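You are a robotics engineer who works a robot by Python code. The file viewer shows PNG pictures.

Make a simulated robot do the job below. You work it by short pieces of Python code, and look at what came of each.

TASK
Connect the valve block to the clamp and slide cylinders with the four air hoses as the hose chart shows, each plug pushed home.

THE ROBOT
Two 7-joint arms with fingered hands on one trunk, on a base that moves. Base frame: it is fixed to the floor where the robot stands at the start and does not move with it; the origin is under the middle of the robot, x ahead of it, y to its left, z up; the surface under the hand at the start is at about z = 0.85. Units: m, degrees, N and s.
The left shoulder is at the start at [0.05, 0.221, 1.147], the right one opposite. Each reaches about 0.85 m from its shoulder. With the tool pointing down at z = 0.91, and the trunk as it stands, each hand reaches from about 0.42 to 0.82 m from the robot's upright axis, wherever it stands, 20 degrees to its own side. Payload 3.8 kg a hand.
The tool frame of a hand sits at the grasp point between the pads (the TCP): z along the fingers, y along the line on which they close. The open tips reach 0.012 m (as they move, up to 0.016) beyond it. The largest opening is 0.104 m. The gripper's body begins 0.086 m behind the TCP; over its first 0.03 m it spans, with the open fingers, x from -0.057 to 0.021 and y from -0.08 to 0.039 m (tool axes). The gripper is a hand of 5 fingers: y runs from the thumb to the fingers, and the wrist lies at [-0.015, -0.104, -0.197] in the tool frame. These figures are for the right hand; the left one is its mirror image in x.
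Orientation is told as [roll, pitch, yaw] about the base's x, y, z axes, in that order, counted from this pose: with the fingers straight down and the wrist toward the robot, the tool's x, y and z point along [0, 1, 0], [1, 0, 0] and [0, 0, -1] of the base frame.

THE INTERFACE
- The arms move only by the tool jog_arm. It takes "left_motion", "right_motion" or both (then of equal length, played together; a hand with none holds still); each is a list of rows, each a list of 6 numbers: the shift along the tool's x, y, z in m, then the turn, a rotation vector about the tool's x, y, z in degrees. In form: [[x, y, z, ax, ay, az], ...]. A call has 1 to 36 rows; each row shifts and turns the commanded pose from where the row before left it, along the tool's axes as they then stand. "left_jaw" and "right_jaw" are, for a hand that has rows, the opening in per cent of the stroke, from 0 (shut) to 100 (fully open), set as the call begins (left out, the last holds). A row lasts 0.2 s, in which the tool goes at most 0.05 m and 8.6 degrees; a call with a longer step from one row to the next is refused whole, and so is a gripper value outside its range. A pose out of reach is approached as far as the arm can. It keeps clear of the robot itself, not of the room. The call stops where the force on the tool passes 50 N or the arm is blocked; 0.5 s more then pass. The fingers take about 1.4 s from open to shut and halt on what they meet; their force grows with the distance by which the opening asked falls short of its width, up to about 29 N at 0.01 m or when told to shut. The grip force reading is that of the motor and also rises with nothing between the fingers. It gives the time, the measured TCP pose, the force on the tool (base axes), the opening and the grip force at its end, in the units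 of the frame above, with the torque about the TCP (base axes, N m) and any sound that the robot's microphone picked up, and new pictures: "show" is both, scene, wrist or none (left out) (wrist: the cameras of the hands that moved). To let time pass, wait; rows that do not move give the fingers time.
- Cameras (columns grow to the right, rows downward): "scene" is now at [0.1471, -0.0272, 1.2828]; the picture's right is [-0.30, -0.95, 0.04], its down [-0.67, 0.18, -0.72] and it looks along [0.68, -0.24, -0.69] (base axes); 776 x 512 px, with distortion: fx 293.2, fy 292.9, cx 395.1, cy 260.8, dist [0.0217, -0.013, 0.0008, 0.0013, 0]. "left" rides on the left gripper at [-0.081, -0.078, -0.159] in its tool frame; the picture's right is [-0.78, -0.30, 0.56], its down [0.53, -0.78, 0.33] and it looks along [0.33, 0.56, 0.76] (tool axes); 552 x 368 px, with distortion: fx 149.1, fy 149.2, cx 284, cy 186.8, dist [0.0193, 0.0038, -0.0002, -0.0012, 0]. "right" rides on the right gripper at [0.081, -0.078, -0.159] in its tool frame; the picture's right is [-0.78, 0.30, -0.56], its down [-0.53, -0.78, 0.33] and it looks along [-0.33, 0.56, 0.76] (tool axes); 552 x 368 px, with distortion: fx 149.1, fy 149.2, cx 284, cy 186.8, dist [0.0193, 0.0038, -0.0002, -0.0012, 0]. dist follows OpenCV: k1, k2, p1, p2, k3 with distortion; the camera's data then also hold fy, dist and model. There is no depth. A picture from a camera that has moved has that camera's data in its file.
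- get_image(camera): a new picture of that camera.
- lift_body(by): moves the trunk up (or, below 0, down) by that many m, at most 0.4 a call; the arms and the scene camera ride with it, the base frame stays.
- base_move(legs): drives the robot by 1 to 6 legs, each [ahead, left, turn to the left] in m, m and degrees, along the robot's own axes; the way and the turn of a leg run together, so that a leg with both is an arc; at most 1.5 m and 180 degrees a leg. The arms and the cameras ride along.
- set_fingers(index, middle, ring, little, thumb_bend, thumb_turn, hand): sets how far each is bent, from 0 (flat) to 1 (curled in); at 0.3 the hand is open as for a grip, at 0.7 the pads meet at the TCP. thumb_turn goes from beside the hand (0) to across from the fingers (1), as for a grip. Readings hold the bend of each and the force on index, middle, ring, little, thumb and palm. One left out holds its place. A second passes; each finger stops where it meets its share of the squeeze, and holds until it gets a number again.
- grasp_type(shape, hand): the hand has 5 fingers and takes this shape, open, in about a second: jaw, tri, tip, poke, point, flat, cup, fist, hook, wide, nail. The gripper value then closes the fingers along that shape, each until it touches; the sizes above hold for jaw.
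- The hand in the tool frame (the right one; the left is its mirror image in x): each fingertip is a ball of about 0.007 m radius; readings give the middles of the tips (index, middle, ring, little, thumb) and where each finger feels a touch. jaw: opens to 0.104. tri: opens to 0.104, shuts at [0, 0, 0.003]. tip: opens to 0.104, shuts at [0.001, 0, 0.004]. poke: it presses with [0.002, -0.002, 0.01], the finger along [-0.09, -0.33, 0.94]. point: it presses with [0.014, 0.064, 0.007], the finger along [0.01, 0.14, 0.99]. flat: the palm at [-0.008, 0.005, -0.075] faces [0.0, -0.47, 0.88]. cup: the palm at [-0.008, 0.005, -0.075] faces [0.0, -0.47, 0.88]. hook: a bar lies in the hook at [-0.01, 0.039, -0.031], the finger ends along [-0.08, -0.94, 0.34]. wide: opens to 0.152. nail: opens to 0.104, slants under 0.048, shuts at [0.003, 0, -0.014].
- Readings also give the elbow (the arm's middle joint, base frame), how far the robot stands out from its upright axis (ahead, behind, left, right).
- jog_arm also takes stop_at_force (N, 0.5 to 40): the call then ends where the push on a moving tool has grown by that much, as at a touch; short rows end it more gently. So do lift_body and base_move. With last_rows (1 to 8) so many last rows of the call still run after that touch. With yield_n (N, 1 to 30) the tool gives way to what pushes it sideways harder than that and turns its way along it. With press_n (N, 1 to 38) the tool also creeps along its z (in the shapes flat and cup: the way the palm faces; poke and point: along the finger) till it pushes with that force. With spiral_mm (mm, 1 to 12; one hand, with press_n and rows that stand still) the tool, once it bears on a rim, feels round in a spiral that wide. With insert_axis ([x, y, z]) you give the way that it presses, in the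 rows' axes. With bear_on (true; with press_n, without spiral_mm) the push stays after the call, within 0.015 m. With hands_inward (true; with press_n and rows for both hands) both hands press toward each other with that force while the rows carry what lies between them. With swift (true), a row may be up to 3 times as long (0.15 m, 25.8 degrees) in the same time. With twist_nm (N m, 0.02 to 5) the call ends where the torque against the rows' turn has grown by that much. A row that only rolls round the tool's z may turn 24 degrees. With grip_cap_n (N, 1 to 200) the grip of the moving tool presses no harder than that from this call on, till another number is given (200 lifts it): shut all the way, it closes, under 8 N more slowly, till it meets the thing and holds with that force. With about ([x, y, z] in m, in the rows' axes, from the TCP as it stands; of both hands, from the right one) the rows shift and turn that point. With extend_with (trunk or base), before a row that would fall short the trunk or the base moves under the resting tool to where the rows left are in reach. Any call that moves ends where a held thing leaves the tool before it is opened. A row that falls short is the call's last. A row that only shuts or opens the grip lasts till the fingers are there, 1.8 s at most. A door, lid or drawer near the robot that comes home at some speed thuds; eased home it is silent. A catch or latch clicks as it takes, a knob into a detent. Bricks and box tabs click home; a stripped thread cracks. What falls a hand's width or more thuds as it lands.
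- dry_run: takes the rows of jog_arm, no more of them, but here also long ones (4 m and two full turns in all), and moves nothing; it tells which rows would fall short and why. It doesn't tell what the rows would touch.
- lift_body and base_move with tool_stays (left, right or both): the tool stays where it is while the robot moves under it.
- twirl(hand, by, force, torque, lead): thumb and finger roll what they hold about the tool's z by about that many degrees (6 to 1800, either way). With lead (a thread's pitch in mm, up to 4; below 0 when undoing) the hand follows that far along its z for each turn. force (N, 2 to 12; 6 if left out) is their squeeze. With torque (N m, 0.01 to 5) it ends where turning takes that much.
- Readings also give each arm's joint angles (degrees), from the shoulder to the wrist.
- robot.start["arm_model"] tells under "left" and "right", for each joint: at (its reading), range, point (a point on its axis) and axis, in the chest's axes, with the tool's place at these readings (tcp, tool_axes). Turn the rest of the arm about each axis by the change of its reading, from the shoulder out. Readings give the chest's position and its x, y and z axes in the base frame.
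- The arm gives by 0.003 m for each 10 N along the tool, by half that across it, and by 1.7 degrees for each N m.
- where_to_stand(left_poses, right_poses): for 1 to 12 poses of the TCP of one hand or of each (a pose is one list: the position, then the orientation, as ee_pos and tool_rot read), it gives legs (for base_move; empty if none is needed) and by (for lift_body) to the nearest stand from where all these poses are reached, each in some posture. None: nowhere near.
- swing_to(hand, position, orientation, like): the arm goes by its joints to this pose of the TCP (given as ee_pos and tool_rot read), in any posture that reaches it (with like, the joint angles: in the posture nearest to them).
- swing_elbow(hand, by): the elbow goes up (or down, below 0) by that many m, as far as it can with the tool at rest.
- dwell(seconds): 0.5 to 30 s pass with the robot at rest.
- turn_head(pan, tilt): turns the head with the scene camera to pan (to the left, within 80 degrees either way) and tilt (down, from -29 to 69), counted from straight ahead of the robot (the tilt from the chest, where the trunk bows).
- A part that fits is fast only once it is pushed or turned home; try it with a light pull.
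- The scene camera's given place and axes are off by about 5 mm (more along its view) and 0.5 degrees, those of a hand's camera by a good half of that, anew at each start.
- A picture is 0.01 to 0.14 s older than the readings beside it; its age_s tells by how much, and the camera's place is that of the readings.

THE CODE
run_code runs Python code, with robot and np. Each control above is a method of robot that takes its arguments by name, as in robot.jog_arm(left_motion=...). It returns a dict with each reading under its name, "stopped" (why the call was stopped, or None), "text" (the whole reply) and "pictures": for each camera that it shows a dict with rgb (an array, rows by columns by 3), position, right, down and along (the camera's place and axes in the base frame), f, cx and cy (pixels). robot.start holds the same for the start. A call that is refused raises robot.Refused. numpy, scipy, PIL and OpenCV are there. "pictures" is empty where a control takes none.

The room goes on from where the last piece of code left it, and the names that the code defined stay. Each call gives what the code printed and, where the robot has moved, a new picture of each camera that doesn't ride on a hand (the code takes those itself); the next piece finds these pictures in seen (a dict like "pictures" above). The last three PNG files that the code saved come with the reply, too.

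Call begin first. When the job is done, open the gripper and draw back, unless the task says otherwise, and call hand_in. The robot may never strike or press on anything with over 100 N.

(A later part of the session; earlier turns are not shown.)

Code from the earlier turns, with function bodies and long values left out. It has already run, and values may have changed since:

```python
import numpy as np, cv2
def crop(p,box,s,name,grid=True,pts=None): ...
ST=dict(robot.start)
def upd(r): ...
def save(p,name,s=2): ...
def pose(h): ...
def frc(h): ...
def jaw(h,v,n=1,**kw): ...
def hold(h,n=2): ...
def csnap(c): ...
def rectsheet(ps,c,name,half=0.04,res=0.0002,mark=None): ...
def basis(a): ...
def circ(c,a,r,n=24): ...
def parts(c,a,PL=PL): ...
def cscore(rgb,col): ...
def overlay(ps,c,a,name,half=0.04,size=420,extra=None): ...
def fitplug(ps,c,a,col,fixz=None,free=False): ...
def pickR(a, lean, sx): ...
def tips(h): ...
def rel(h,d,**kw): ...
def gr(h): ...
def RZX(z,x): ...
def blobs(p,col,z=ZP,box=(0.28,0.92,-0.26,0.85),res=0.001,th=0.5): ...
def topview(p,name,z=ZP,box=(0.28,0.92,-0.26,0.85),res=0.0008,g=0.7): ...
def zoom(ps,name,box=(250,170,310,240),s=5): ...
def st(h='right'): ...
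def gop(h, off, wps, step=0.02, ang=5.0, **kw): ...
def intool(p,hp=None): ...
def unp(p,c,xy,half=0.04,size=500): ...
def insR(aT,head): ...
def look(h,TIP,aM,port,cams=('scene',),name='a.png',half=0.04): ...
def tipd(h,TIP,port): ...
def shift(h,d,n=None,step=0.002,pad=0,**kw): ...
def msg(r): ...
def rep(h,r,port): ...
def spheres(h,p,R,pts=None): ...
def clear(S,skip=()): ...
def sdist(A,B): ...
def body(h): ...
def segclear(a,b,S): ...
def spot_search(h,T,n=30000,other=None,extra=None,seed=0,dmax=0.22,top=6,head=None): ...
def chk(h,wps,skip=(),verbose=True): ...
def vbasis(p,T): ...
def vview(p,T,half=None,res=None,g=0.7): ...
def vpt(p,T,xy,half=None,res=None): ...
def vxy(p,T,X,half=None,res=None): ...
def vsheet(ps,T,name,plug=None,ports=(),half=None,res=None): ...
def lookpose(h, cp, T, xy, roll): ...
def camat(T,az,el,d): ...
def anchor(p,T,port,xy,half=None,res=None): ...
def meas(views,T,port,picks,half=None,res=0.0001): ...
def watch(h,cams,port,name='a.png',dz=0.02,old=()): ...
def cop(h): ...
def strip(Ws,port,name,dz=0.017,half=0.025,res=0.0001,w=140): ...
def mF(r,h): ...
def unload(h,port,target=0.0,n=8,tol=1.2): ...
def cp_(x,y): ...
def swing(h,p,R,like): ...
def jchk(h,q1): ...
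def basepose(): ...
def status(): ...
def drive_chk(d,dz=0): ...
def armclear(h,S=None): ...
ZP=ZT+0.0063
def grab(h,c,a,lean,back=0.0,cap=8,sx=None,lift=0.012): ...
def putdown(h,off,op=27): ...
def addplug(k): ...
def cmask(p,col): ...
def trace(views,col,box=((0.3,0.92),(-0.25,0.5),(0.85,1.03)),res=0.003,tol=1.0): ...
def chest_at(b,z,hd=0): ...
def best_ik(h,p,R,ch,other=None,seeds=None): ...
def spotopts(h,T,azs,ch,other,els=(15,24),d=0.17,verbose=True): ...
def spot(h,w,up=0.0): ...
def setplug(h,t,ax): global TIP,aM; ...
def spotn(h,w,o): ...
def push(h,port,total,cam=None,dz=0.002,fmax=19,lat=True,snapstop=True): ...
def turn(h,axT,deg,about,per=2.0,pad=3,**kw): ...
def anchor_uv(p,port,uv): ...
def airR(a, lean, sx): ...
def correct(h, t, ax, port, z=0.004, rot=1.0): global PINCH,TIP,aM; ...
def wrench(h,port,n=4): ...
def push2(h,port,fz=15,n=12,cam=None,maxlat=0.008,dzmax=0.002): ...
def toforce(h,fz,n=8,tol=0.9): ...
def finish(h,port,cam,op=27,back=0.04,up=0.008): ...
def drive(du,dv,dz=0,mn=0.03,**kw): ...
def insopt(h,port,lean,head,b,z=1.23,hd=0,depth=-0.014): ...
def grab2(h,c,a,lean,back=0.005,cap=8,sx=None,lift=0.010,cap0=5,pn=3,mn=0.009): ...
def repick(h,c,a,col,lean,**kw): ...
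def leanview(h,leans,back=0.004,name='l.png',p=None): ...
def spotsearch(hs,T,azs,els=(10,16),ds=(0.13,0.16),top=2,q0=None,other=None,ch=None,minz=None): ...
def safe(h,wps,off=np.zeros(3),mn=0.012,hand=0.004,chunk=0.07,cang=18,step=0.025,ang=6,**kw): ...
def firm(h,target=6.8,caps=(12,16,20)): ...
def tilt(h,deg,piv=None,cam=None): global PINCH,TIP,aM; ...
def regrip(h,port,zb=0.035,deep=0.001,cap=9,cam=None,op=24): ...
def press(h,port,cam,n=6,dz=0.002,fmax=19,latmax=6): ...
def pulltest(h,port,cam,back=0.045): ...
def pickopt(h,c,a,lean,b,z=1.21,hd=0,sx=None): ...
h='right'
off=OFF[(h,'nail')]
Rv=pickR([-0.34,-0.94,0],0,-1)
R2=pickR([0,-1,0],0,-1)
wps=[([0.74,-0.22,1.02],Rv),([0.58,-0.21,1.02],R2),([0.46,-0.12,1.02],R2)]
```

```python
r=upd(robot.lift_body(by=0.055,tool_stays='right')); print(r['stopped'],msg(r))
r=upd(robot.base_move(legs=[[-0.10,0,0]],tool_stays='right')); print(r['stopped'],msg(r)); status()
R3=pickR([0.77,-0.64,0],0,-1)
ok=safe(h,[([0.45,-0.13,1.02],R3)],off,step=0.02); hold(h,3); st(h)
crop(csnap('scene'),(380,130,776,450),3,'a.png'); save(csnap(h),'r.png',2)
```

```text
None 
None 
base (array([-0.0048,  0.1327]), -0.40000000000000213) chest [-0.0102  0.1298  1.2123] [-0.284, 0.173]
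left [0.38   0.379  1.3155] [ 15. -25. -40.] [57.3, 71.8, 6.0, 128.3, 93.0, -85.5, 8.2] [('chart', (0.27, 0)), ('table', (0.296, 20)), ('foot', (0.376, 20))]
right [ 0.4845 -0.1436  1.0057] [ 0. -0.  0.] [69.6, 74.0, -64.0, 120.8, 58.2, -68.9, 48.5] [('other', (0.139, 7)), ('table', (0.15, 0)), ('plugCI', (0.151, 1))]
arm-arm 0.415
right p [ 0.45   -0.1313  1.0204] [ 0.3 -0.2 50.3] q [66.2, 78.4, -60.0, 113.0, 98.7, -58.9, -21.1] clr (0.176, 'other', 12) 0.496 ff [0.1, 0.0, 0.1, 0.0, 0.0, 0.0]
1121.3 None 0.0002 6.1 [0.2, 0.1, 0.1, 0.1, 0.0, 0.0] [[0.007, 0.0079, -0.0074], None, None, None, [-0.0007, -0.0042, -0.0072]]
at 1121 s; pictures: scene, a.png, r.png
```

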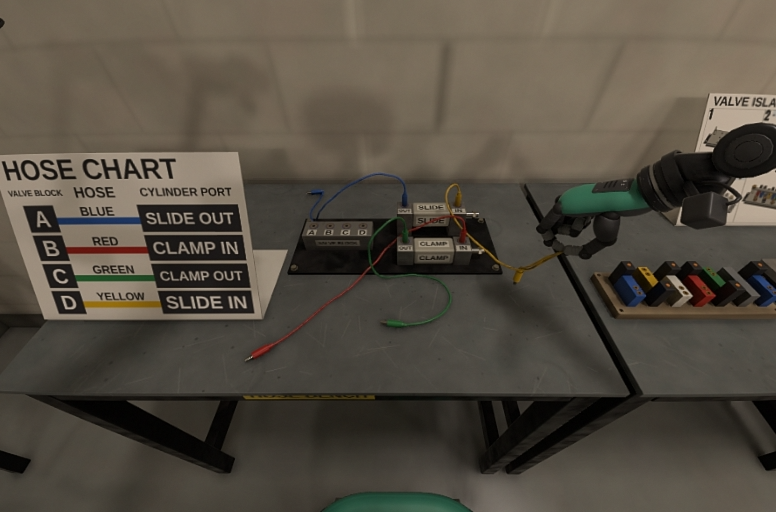

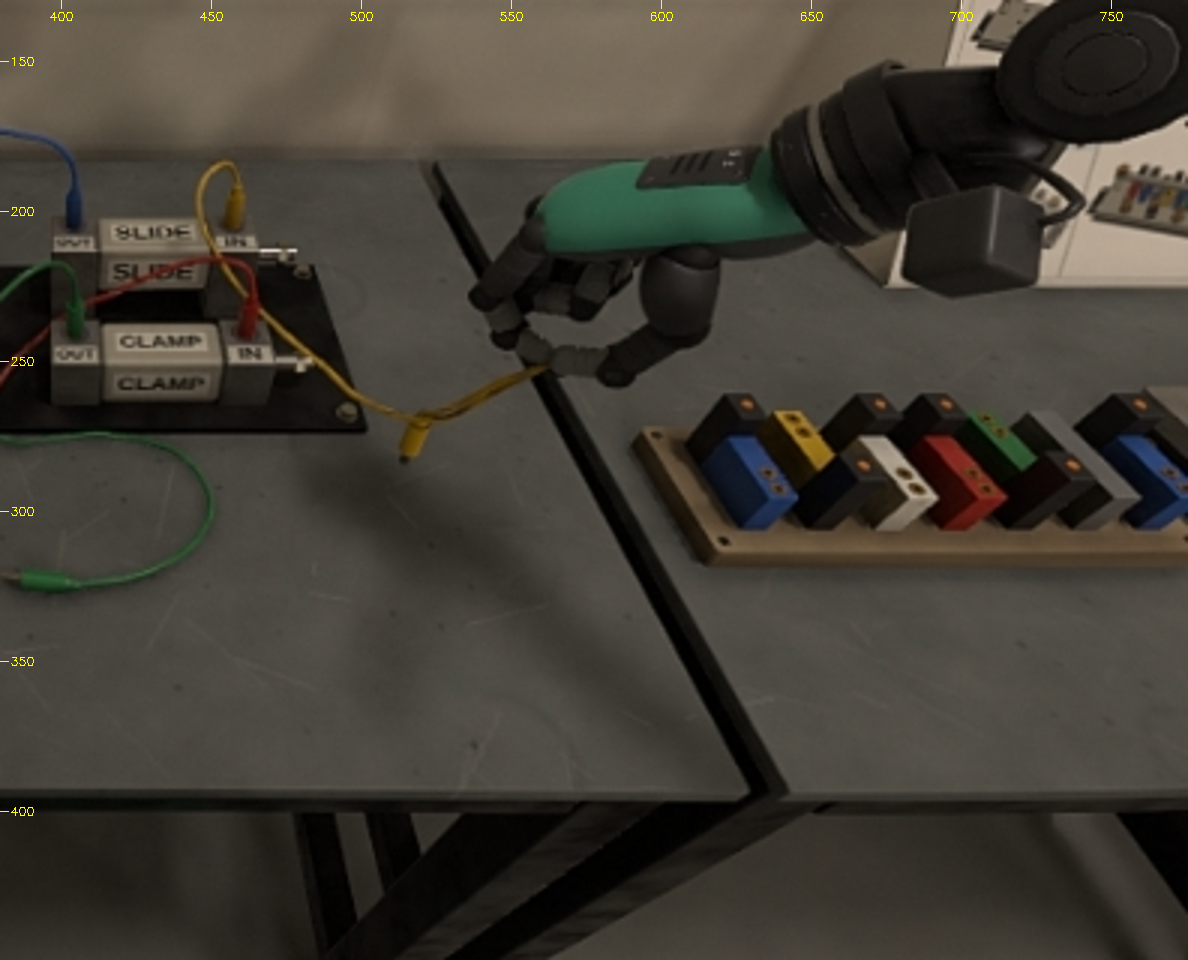

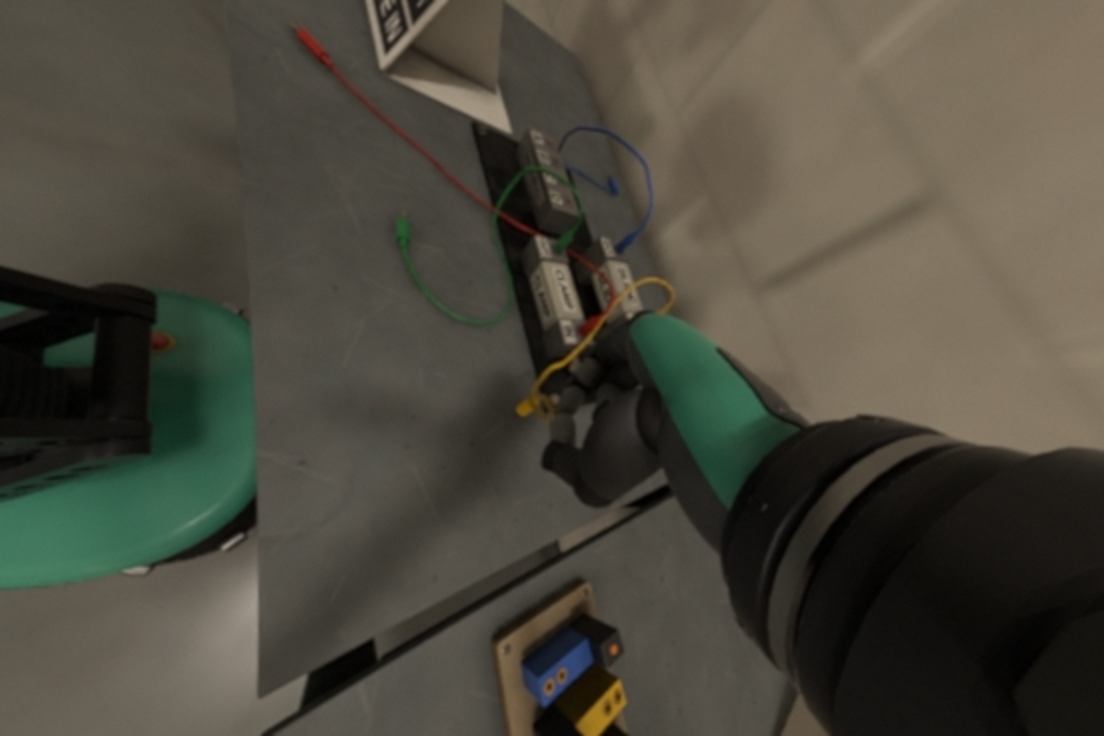

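```python
ok=safe(h,[([0.39,-0.06,1.02],R3)],off,step=0.015); hold(h,3); p1=csnap('scene')
ok=safe(h,[([0.39,-0.065,0.965],R3),([0.42,-0.14,0.915],R3),([0.44,-0.16,0.875],R3)],off,step=0.015); hold(h,2); st(h)
crop(p1,(380,130,776,450),2,'b.png'); crop(csnap('scene'),(380,130,776,450),3,'a.png'); save(csnap(h),'r.png',2)
```

```text
right p [ 0.3913 -0.0585  1.0196] [ 0.2 -0.1 50.6] q [64.9, 80.3, -60.3, 130.3, 88.5, -56.3, -3.0] clr (0.203, 'plugCI', 11) 0.44 ff [0.0, 0.0, 0.0, 0.1, 0.0, 0.0]
right p [ 0.4391 -0.1601  0.8756] [ 0.1 -0.1 50.4] q [56.1, 78.1, -72.2, 106.0, 98.0, -40.2, -34.6] clr (0.045, 'other', 12) 0.528 ff [0.0, 0.0, 0.1, 0.0, 0.1, 0.1]
1130.0 None 0.0002 6.0 [0.1, 0.0, 0.1, 0.0, 0.1, 0.1] [[0.007, 0.0079, -0.0074], None, None, None, [-0.0007, -0.0042, -0.0072]]
at 1130 s; pictures: scene, b.png, a.png, r.png
```

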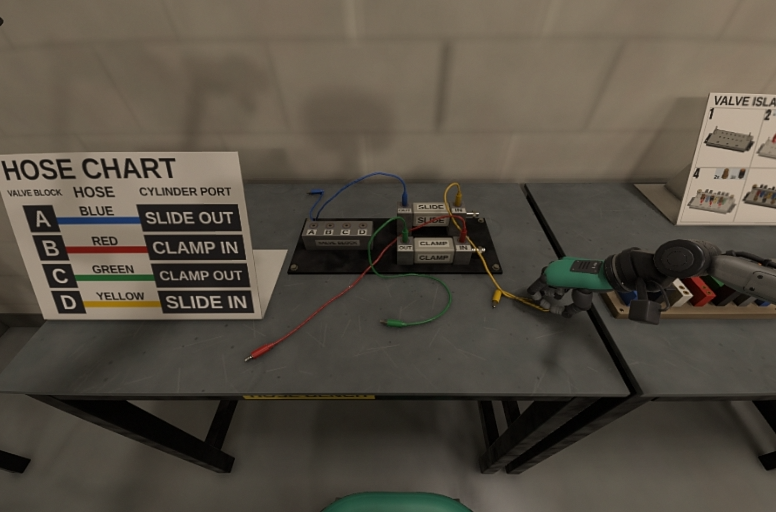

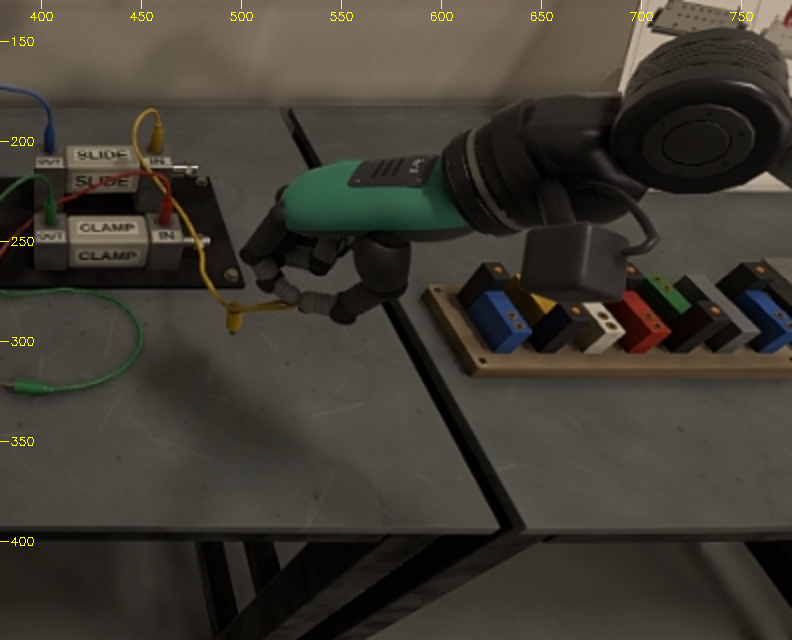

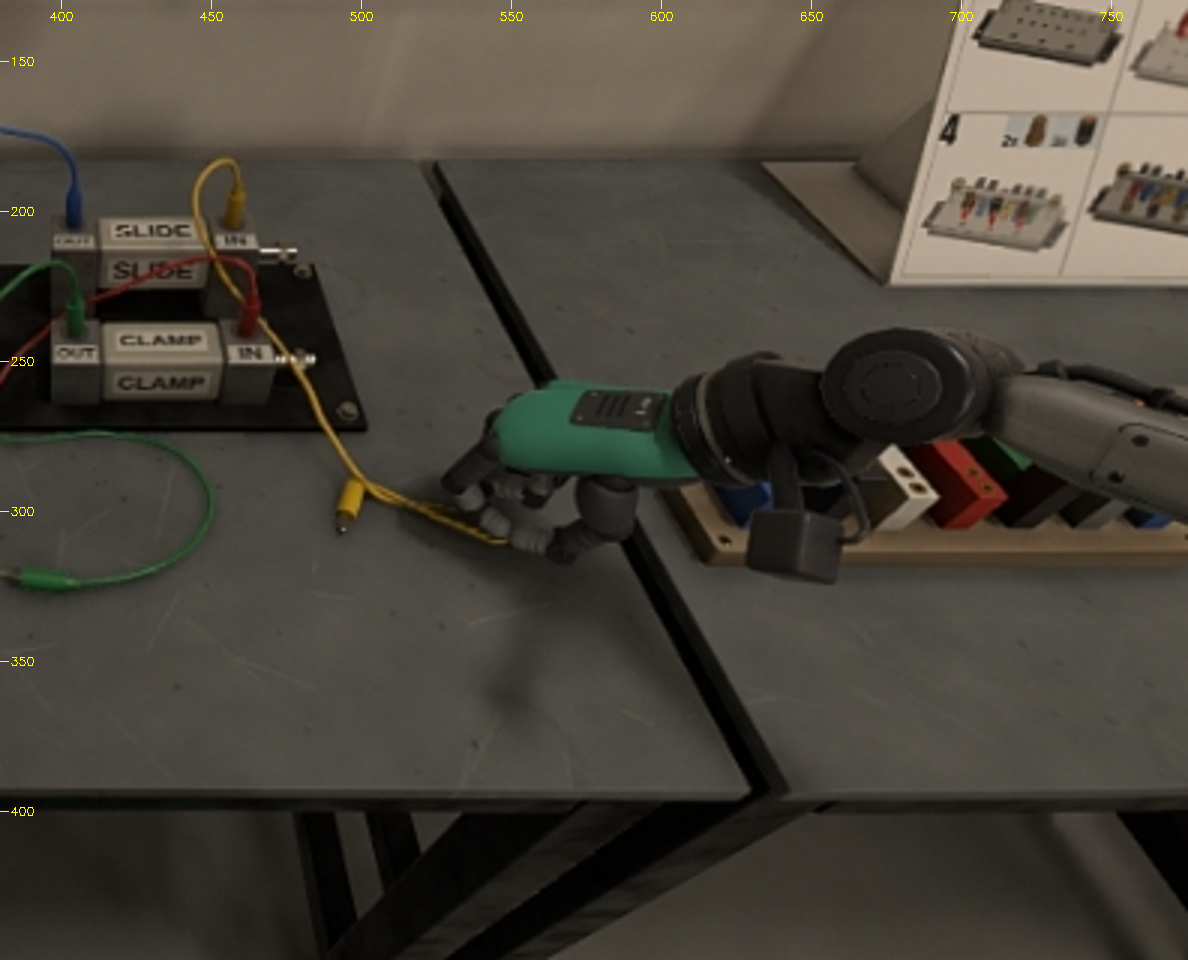

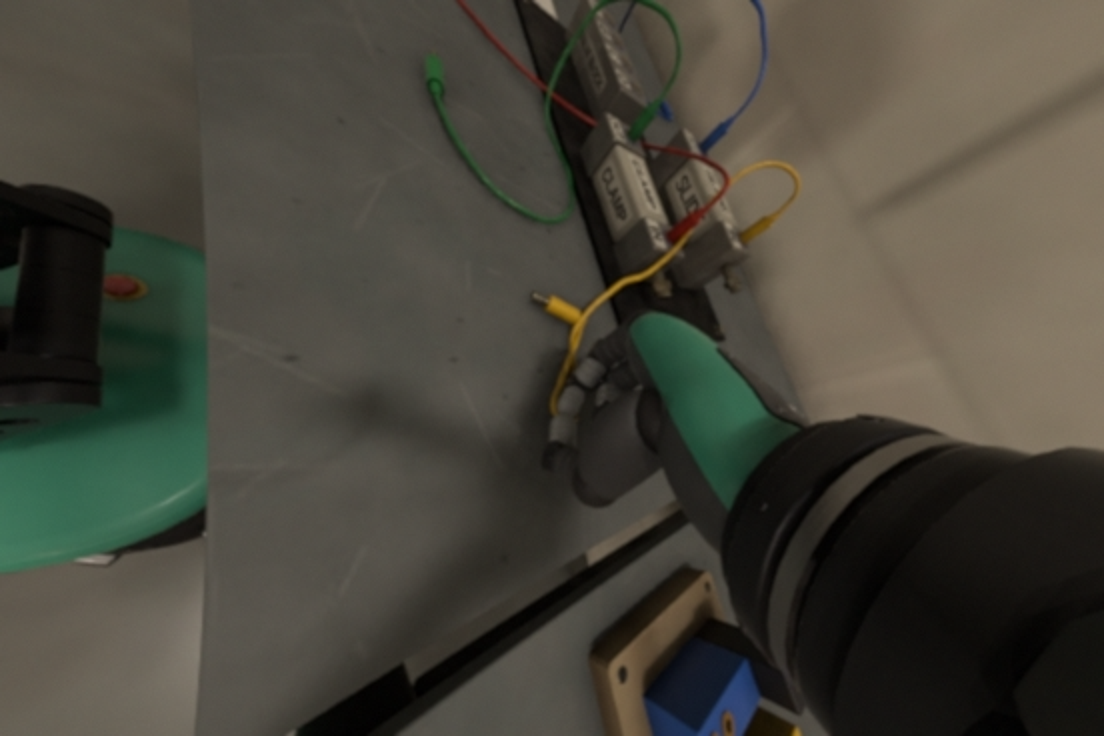

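```python
shift(h,[0,0,-0.008],step=0.004,stop_at_force=2)
jaw(h,24); hold(h,2); shift(h,[0,0,0.05],step=0.01)
ok=safe(h,[([0.42,-0.12,1.03],pickR([0.3,-0.95,0],0,-1))],off); hold(h,3)
S0=csnap('scene'); topview(S0,'t.png',box=(0.26,0.76,-0.3,0.3),res=0.0006); PR=csnap(h); topview(PR,'r.png',z=0.854,box=(0.26,0.76,-0.3,0.3),res=0.0006)
```

```text
right p [ 0.4212 -0.1202  1.0311] [ 0.2  0.1 17.8] q [66.8, 85.1, -60.4, 131.3, 71.3, -60.4, 31.6] clr (0.19, 'other', 11) 0.424 ff [0.0, 0.0, 0.0, 0.0, 0.0, 0.0]
at 1137 s; pictures: scene, t.png, r.png
```

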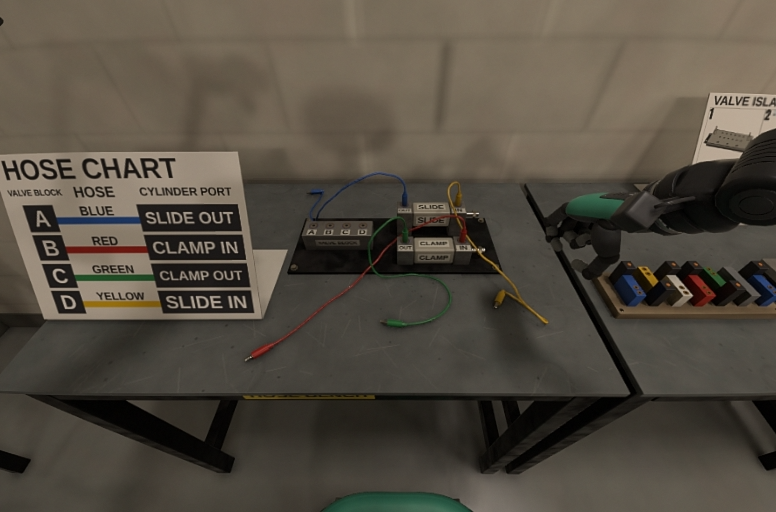

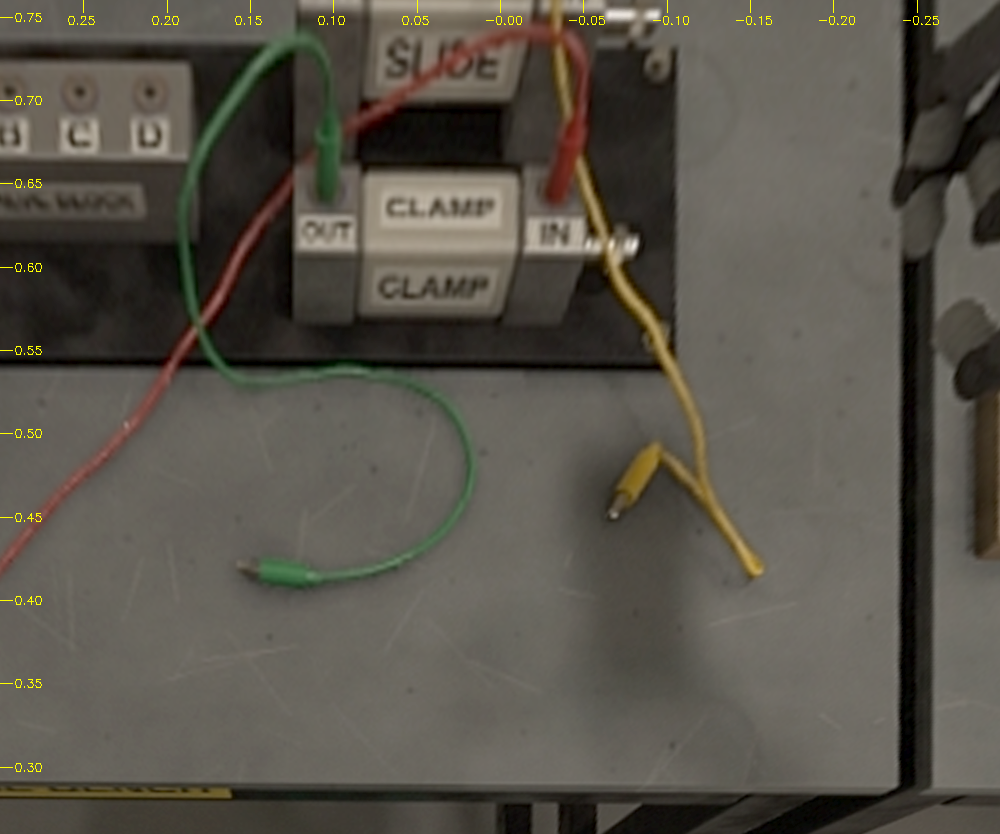

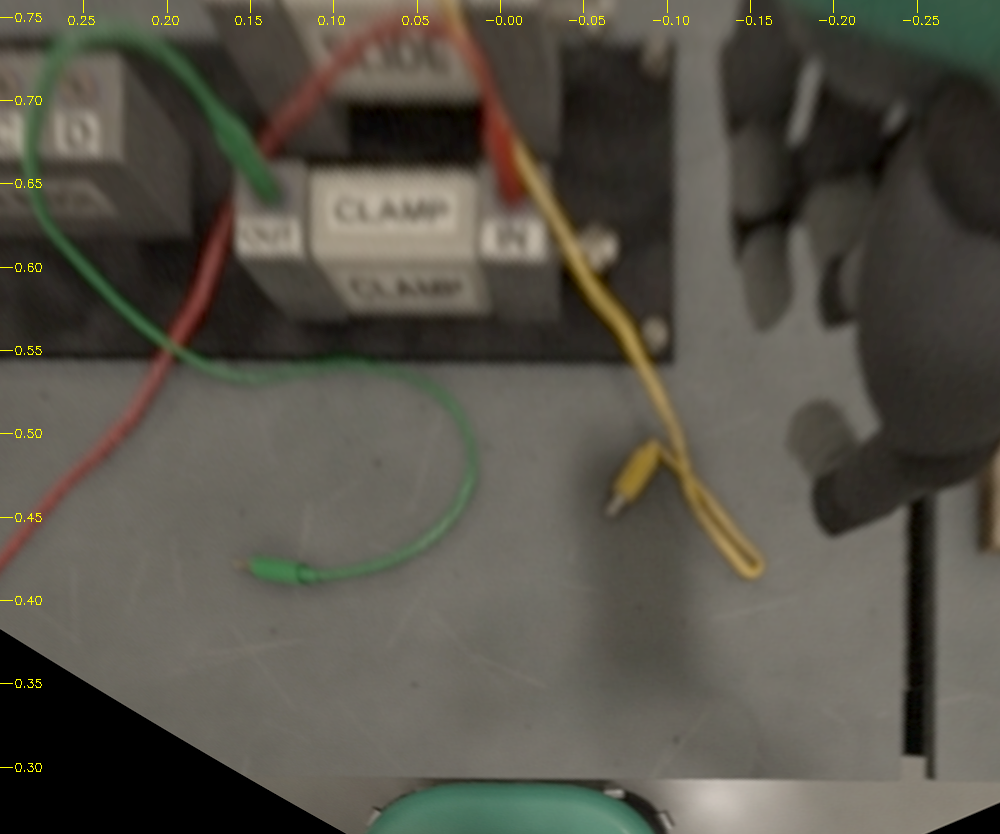

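```python
c,a,_=fitplug([S0,PR],np.array([0.474,-0.08,ZP]),[-0.85,0.53,0],'yellow',fixz=ZP); print(c,a)
Rv=pickR(a,0,1); jaw(h,23)
ok=safe(h,[(c+[0,0,0.05],Rv)],off); hold(h)
W=[S0,PR,csnap(h)]
c,a,_=fitplug(W,c,a,'yellow',fixz=ZP); print(c,a); overlay(W,c,a,'o.png')
```

```text
[ 0.4754 -0.0826  0.8563] [-0.8191  0.5736  0.    ]
right p [ 0.4749 -0.0832  0.9043] [-0.1  0.2 55.1] q [60.8, 65.7, -69.3, 104.2, 89.2, -48.6, -25.2] clr (0.085, 'clamp', 11) 0.508 ff [0.0, 0.0, 0.0, 0.0, 0.0, 0.1]
[ 0.4751 -0.0822  0.8563] [-0.8336  0.5524  0.    ]
at 1141 s; pictures: scene, o.png
```

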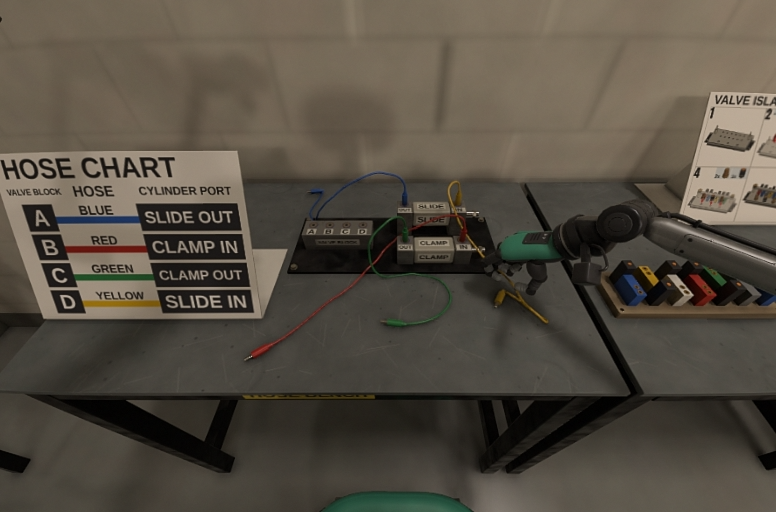

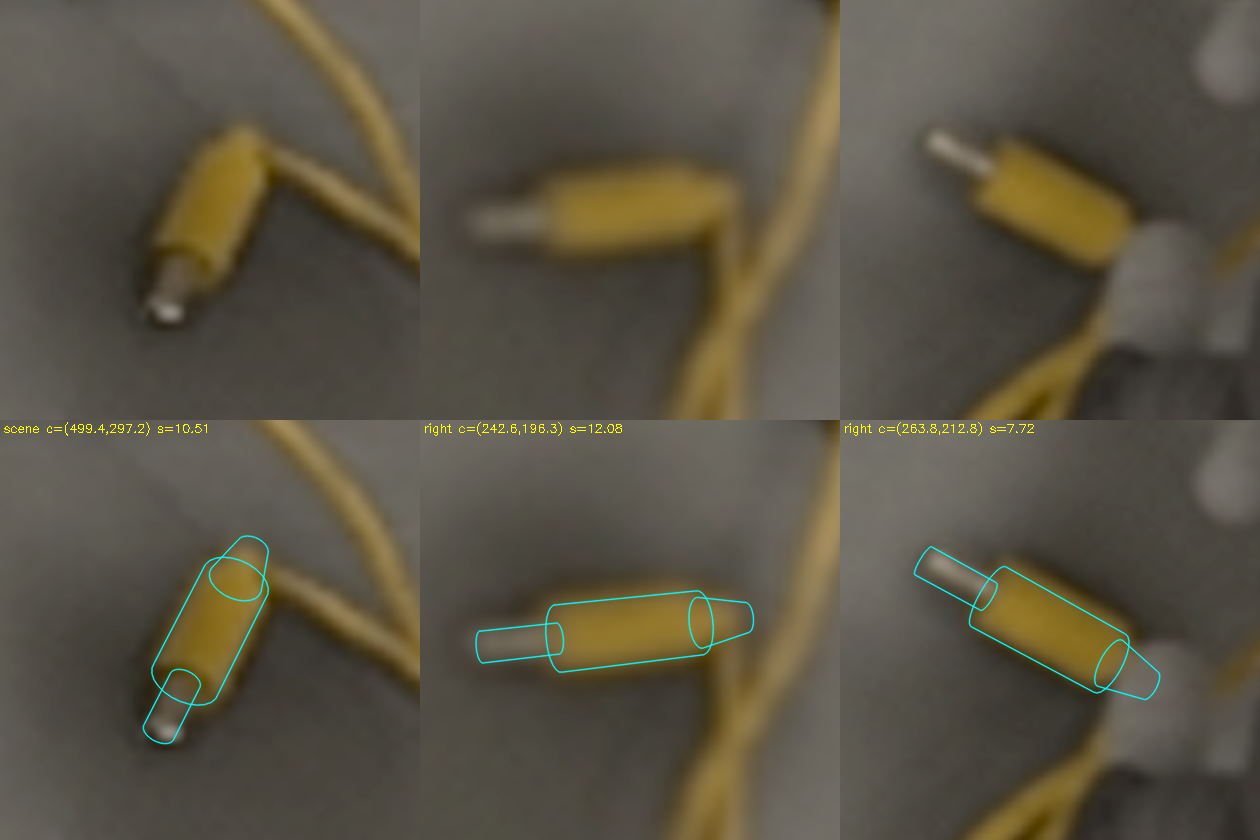

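```python
G=grab2(h,c,a,0,back=-0.002,cap=8,cap0=8,sx=1,lift=0.012)
if G is not None and ST['right_opening']>0.004:
    Rv=G[0]
    ok=safe(h,[([0.40,-0.03,0.885],Rv),([0.33,0.0,0.91],Rv)],off,step=0.015); hold(h,2); st(h)
    topview(csnap(h),'r.png',z=0.86,box=(0.26,0.76,-0.3,0.3),res=0.0006)
```

```text
right p [ 0.4742 -0.0829  0.8827] [ 0.1 -0.3 56.5] q [58.5, 64.5, -69.8, 102.1, 90.1, -46.5, -29.1] clr (0.073, 'table', 11) 0.518 ff [0.0, 0.0, 0.0, 0.0, 0.0, 0.0]
err [ 0.6 -2.4 -9.5]
touch z [0.8578 0.8588] True [0.0, 0.0, 0.2, 0.2, 0.0, 0.1]
1146.6 None 0.0239 0.1 [0.4, 0.0, 0.0, 0.0, 0.0, 0.0] [[0.0061, 0.0154, -0.0067], None, None, None, None]
[0.8573 0.8583] [-0.1932 -0.4612  3.4   ]
1149.2 None 0.0071 7.8 [9.6, 0.0, 0.0, 0.1, 7.8, 0.0] [[0.0047, 0.0076, -0.0127], None, None, None, [0.0018, -0.0077, -0.0159]]
[0.8566 0.8583] [-0.3807 -0.3393  3.3   ]
1150.1 None 0.0068 8.5 [7.2, 0.1, 0.0, 0.0, 7.2, 0.1] [[0.0022, 0.0055, -0.0142], None, None, None, [0.0019, -0.0083, -0.0146]]
1151.1 None 0.0068 8.5 [7.2, 0.0, 0.0, 0.0, 7.4, 0.1] [[0.0031, 0.0052, -0.0138], None, None, None, [0.0019, -0.0079, -0.015]]
right p [0.33   0.0009 0.9104] [ 0.1  0.3 56.5] q [52.2, 74.5, -70.4, 136.9, 63.0, -46.6, 6.6] clr (0.101, 'table', 11) 0.429 ff [7.3, 0.0, 0.0, 0.1, 7.3, 0.0]
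1156.3 None 0.0068 8.5 [7.3, 0.1, 0.0, 0.1, 7.3, 0.1] [[0.0032, 0.0048, -0.0141], None, None, None, [0.002, -0.0081, -0.0151]]
at 1156 s; pictures: scene, g.png, r.png
```

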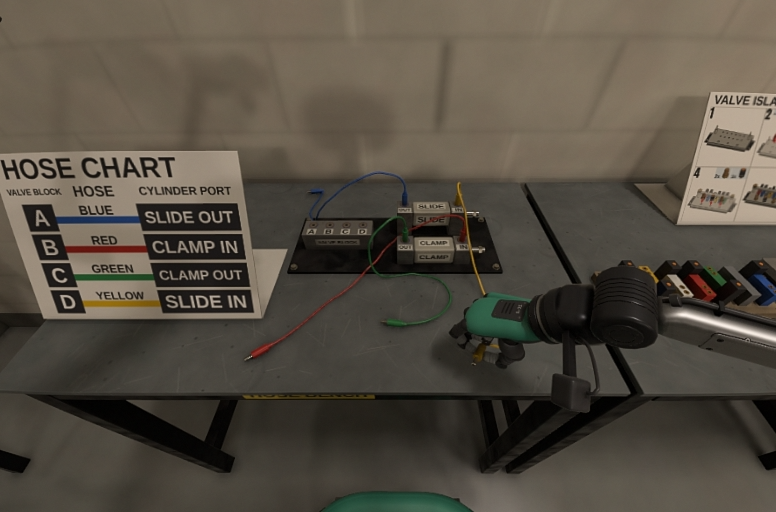

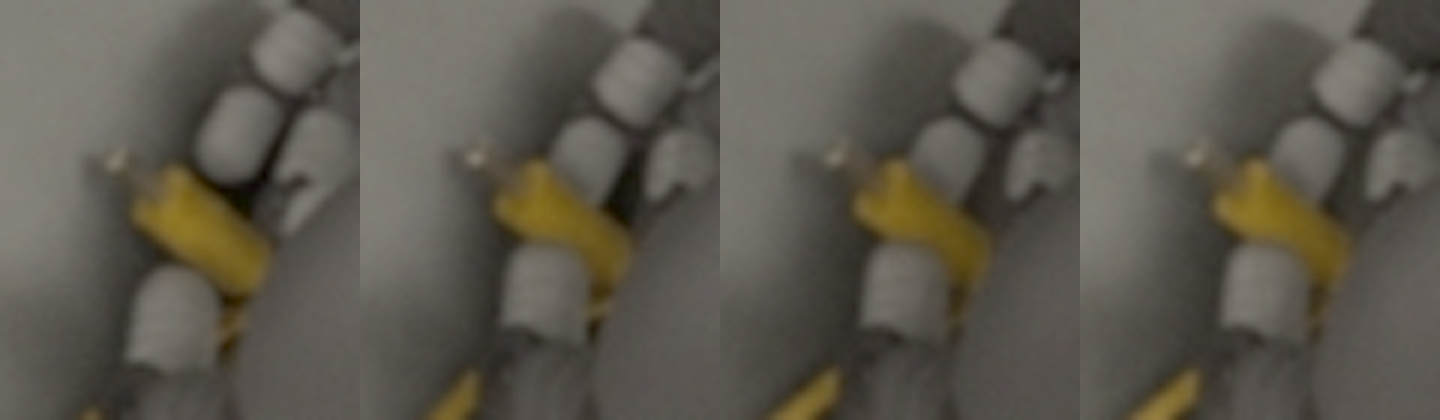

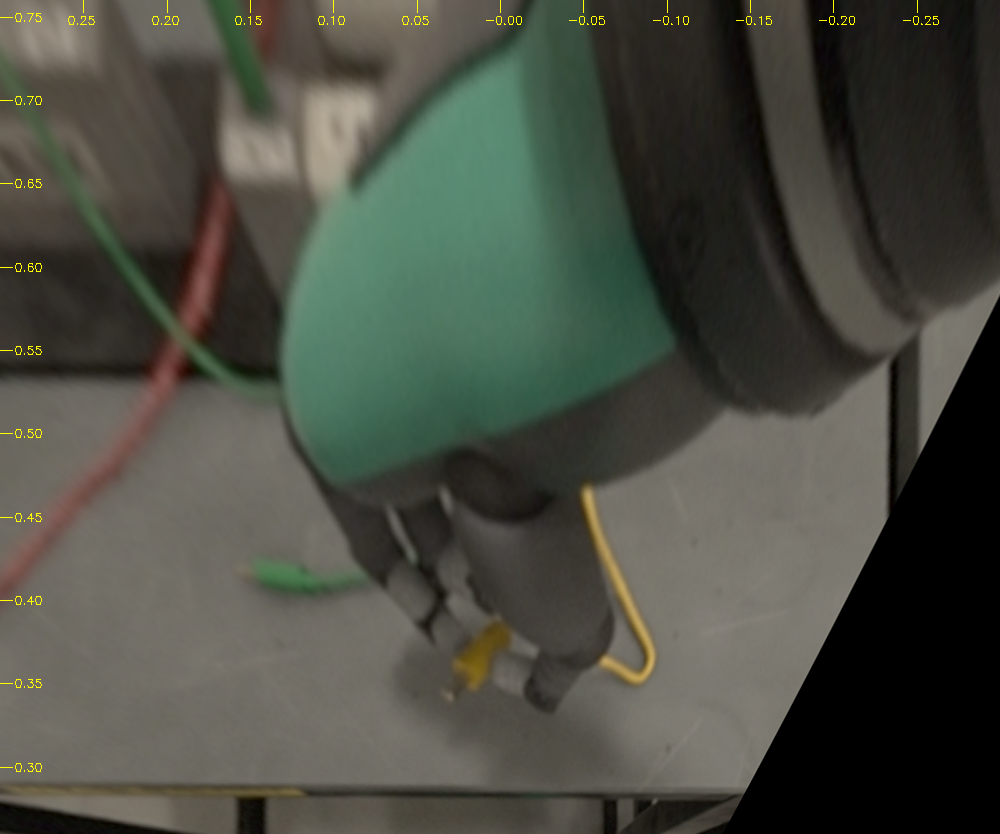

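```python
R4=pickR([-0.7,0.7,0],0,1)
ok=safe(h,[([0.38,-0.06,1.0],R4),([0.39,-0.08,1.10],R4)],off,step=0.015); st(h)
r=upd(robot.base_move(legs=[[-0.11,0,0]],stop_at_force=2)); print(r['stopped'],msg(r)); hold(h,2); st(h); print(frc(h),pose(h)[0])
crop(csnap('scene'),(380,100,776,450),3,'a.png'); save(csnap(h),'r.png',2)
```

```text
right p [ 0.3905 -0.0797  1.1006] [ 0.3  0.2 44.6] q [70.0, 81.3, -49.6, 129.4, 96.1, -67.8, 2.7] clr (0.267, 'plugCI', 11) 0.422 ff [7.2, 0.0, 0.0, 0.1, 7.3, 0.0]
1161.7 None 0.0068 7.9 [7.2, 0.0, 0.0, 0.1, 7.3, 0.0] [[0.003, 0.0053, -0.0136], None, None, None, [0.0022, -0.0078, -0.0159]]
None 
1164.9 None 0.0068 8.6 [7.4, 0.1, 0.1, 0.0, 7.3, 0.0] [[0.0025, 0.0046, -0.0146], None, None, None, [0.0014, -0.0078, -0.0151]]
[-0.3657 -0.5624 -0.7   ] [ 0.284  -0.0793  1.0872]
at 1165 s; pictures: scene, a.png, r.png
```

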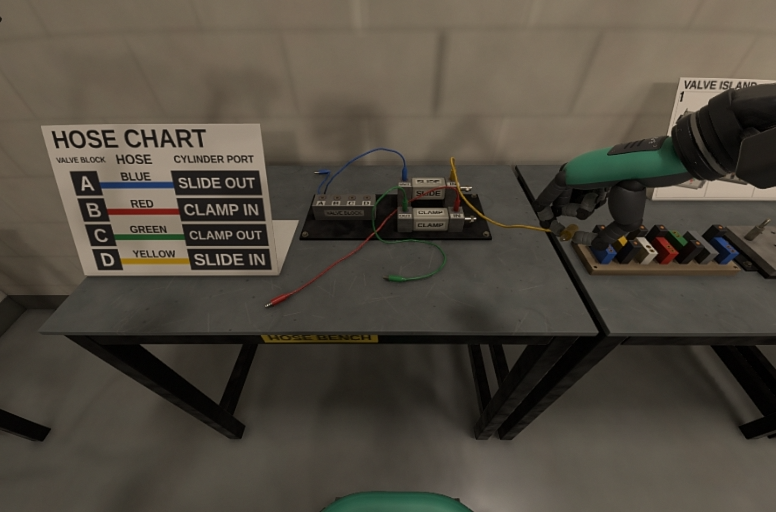

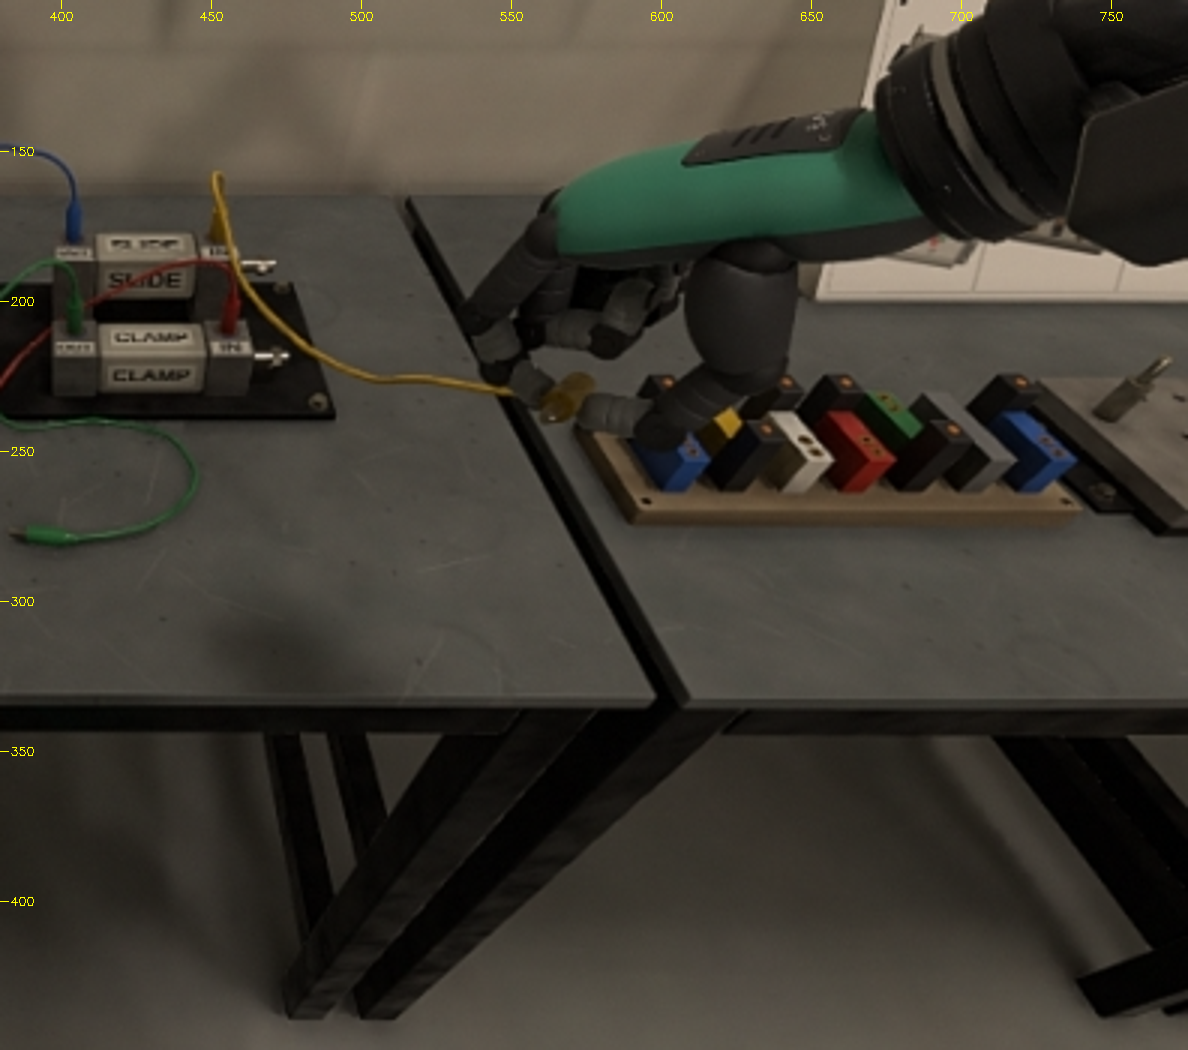

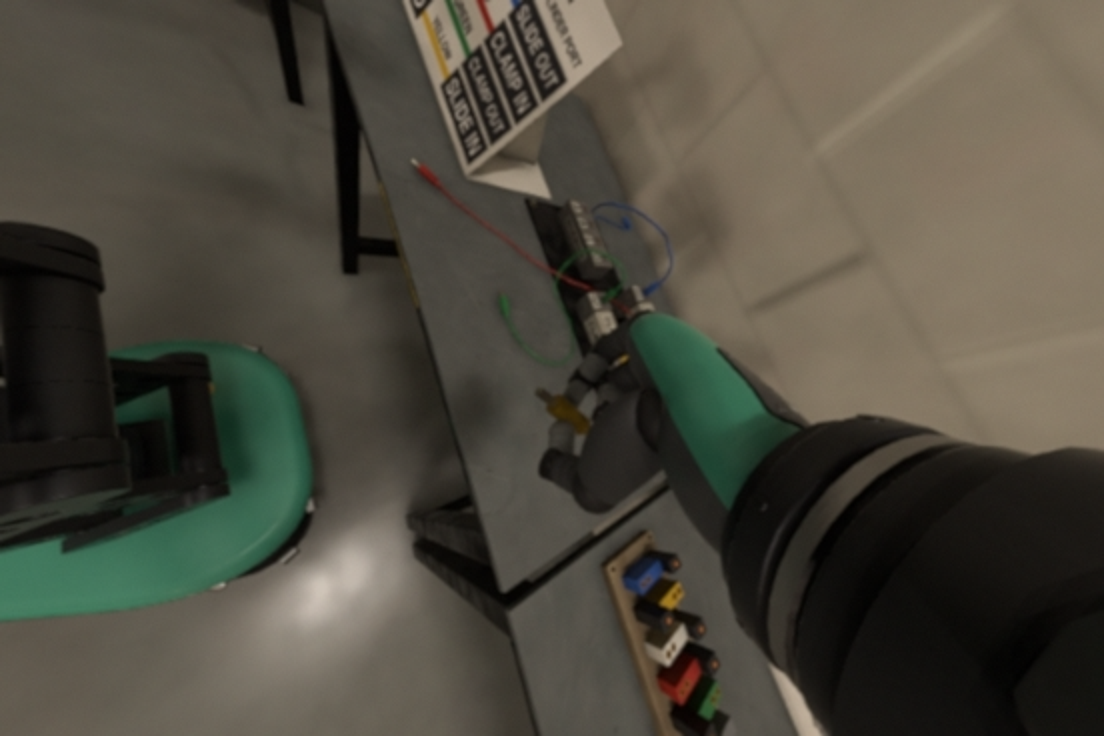

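```python
R5=pickR([0,1,0],0,1)
wps=[([0.30,-0.04,1.17],R4),([0.32,0.08,1.16],pickR([-0.4,0.92,0],0,1)),([0.36,0.03,1.0],pickR([-0.3,0.95,0],0,1))]
chk(h,wps)
ok=safe(h,wps[:2],off,step=0.015); st(h); p1=csnap('scene')
ok=ok and safe(h,[wps[2],([0.39,-0.07,0.89],R5),([0.385,-0.06,0.868],R5),([0.38,-0.005,0.866],R5)],off,step=0.015,hand=-0.01); st(h)
crop(p1,(330,100,640,330),3,'b.png'); crop(csnap('scene'),(330,100,640,350),4,'a.png'); topview(csnap(h),'r.png',z=0.854,box=(0.26,0.76,-0.3,0.3),res=0.0006)
```

```text
chk [('table', (0.144, 0)), ('clamp', (0.202, 4)), ('plugCI', (0.206, 4))] arm-arm 0.206 ikerr 0.0 q [ 75.  52. -71. 122.  53. -75.  51.] | every row is in reach
right p [0.3205 0.081  1.1596] [-0.2 -0.1 23.5] q [89.7, 40.9, -60.4, 120.9, 70.2, -91.9, 50.0] clr (0.293, 'other', 20) 0.209 ff [7.3, 0.0, 0.1, 0.1, 7.2, 0.1]
1170.5 None 0.0068 7.9 [7.3, 0.0, 0.1, 0.1, 7.2, 0.1] [[0.0027, 0.0052, -0.0139], None, None, None, [0.002, -0.0083, -0.015]]
right p [ 0.3802 -0.0044  0.8666] [ 0.   0.4 -0.2] q [59.3, 49.1, -76.9, 112.0, 29.7, -69.3, 68.8] clr (0.057, 'table', 11) 0.387 ff [7.9, 0.0, 0.0, 0.0, 7.6, 0.1]
1180.3 None 0.0068 8.4 [7.9, 0.0, 0.0, 0.0, 7.6, 0.1] [[0.0036, 0.0056, -0.0145], None, None, None, [0.0033, -0.0082, -0.0151]]
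at 1180 s; pictures: scene, b.png, a.png, r.png
```

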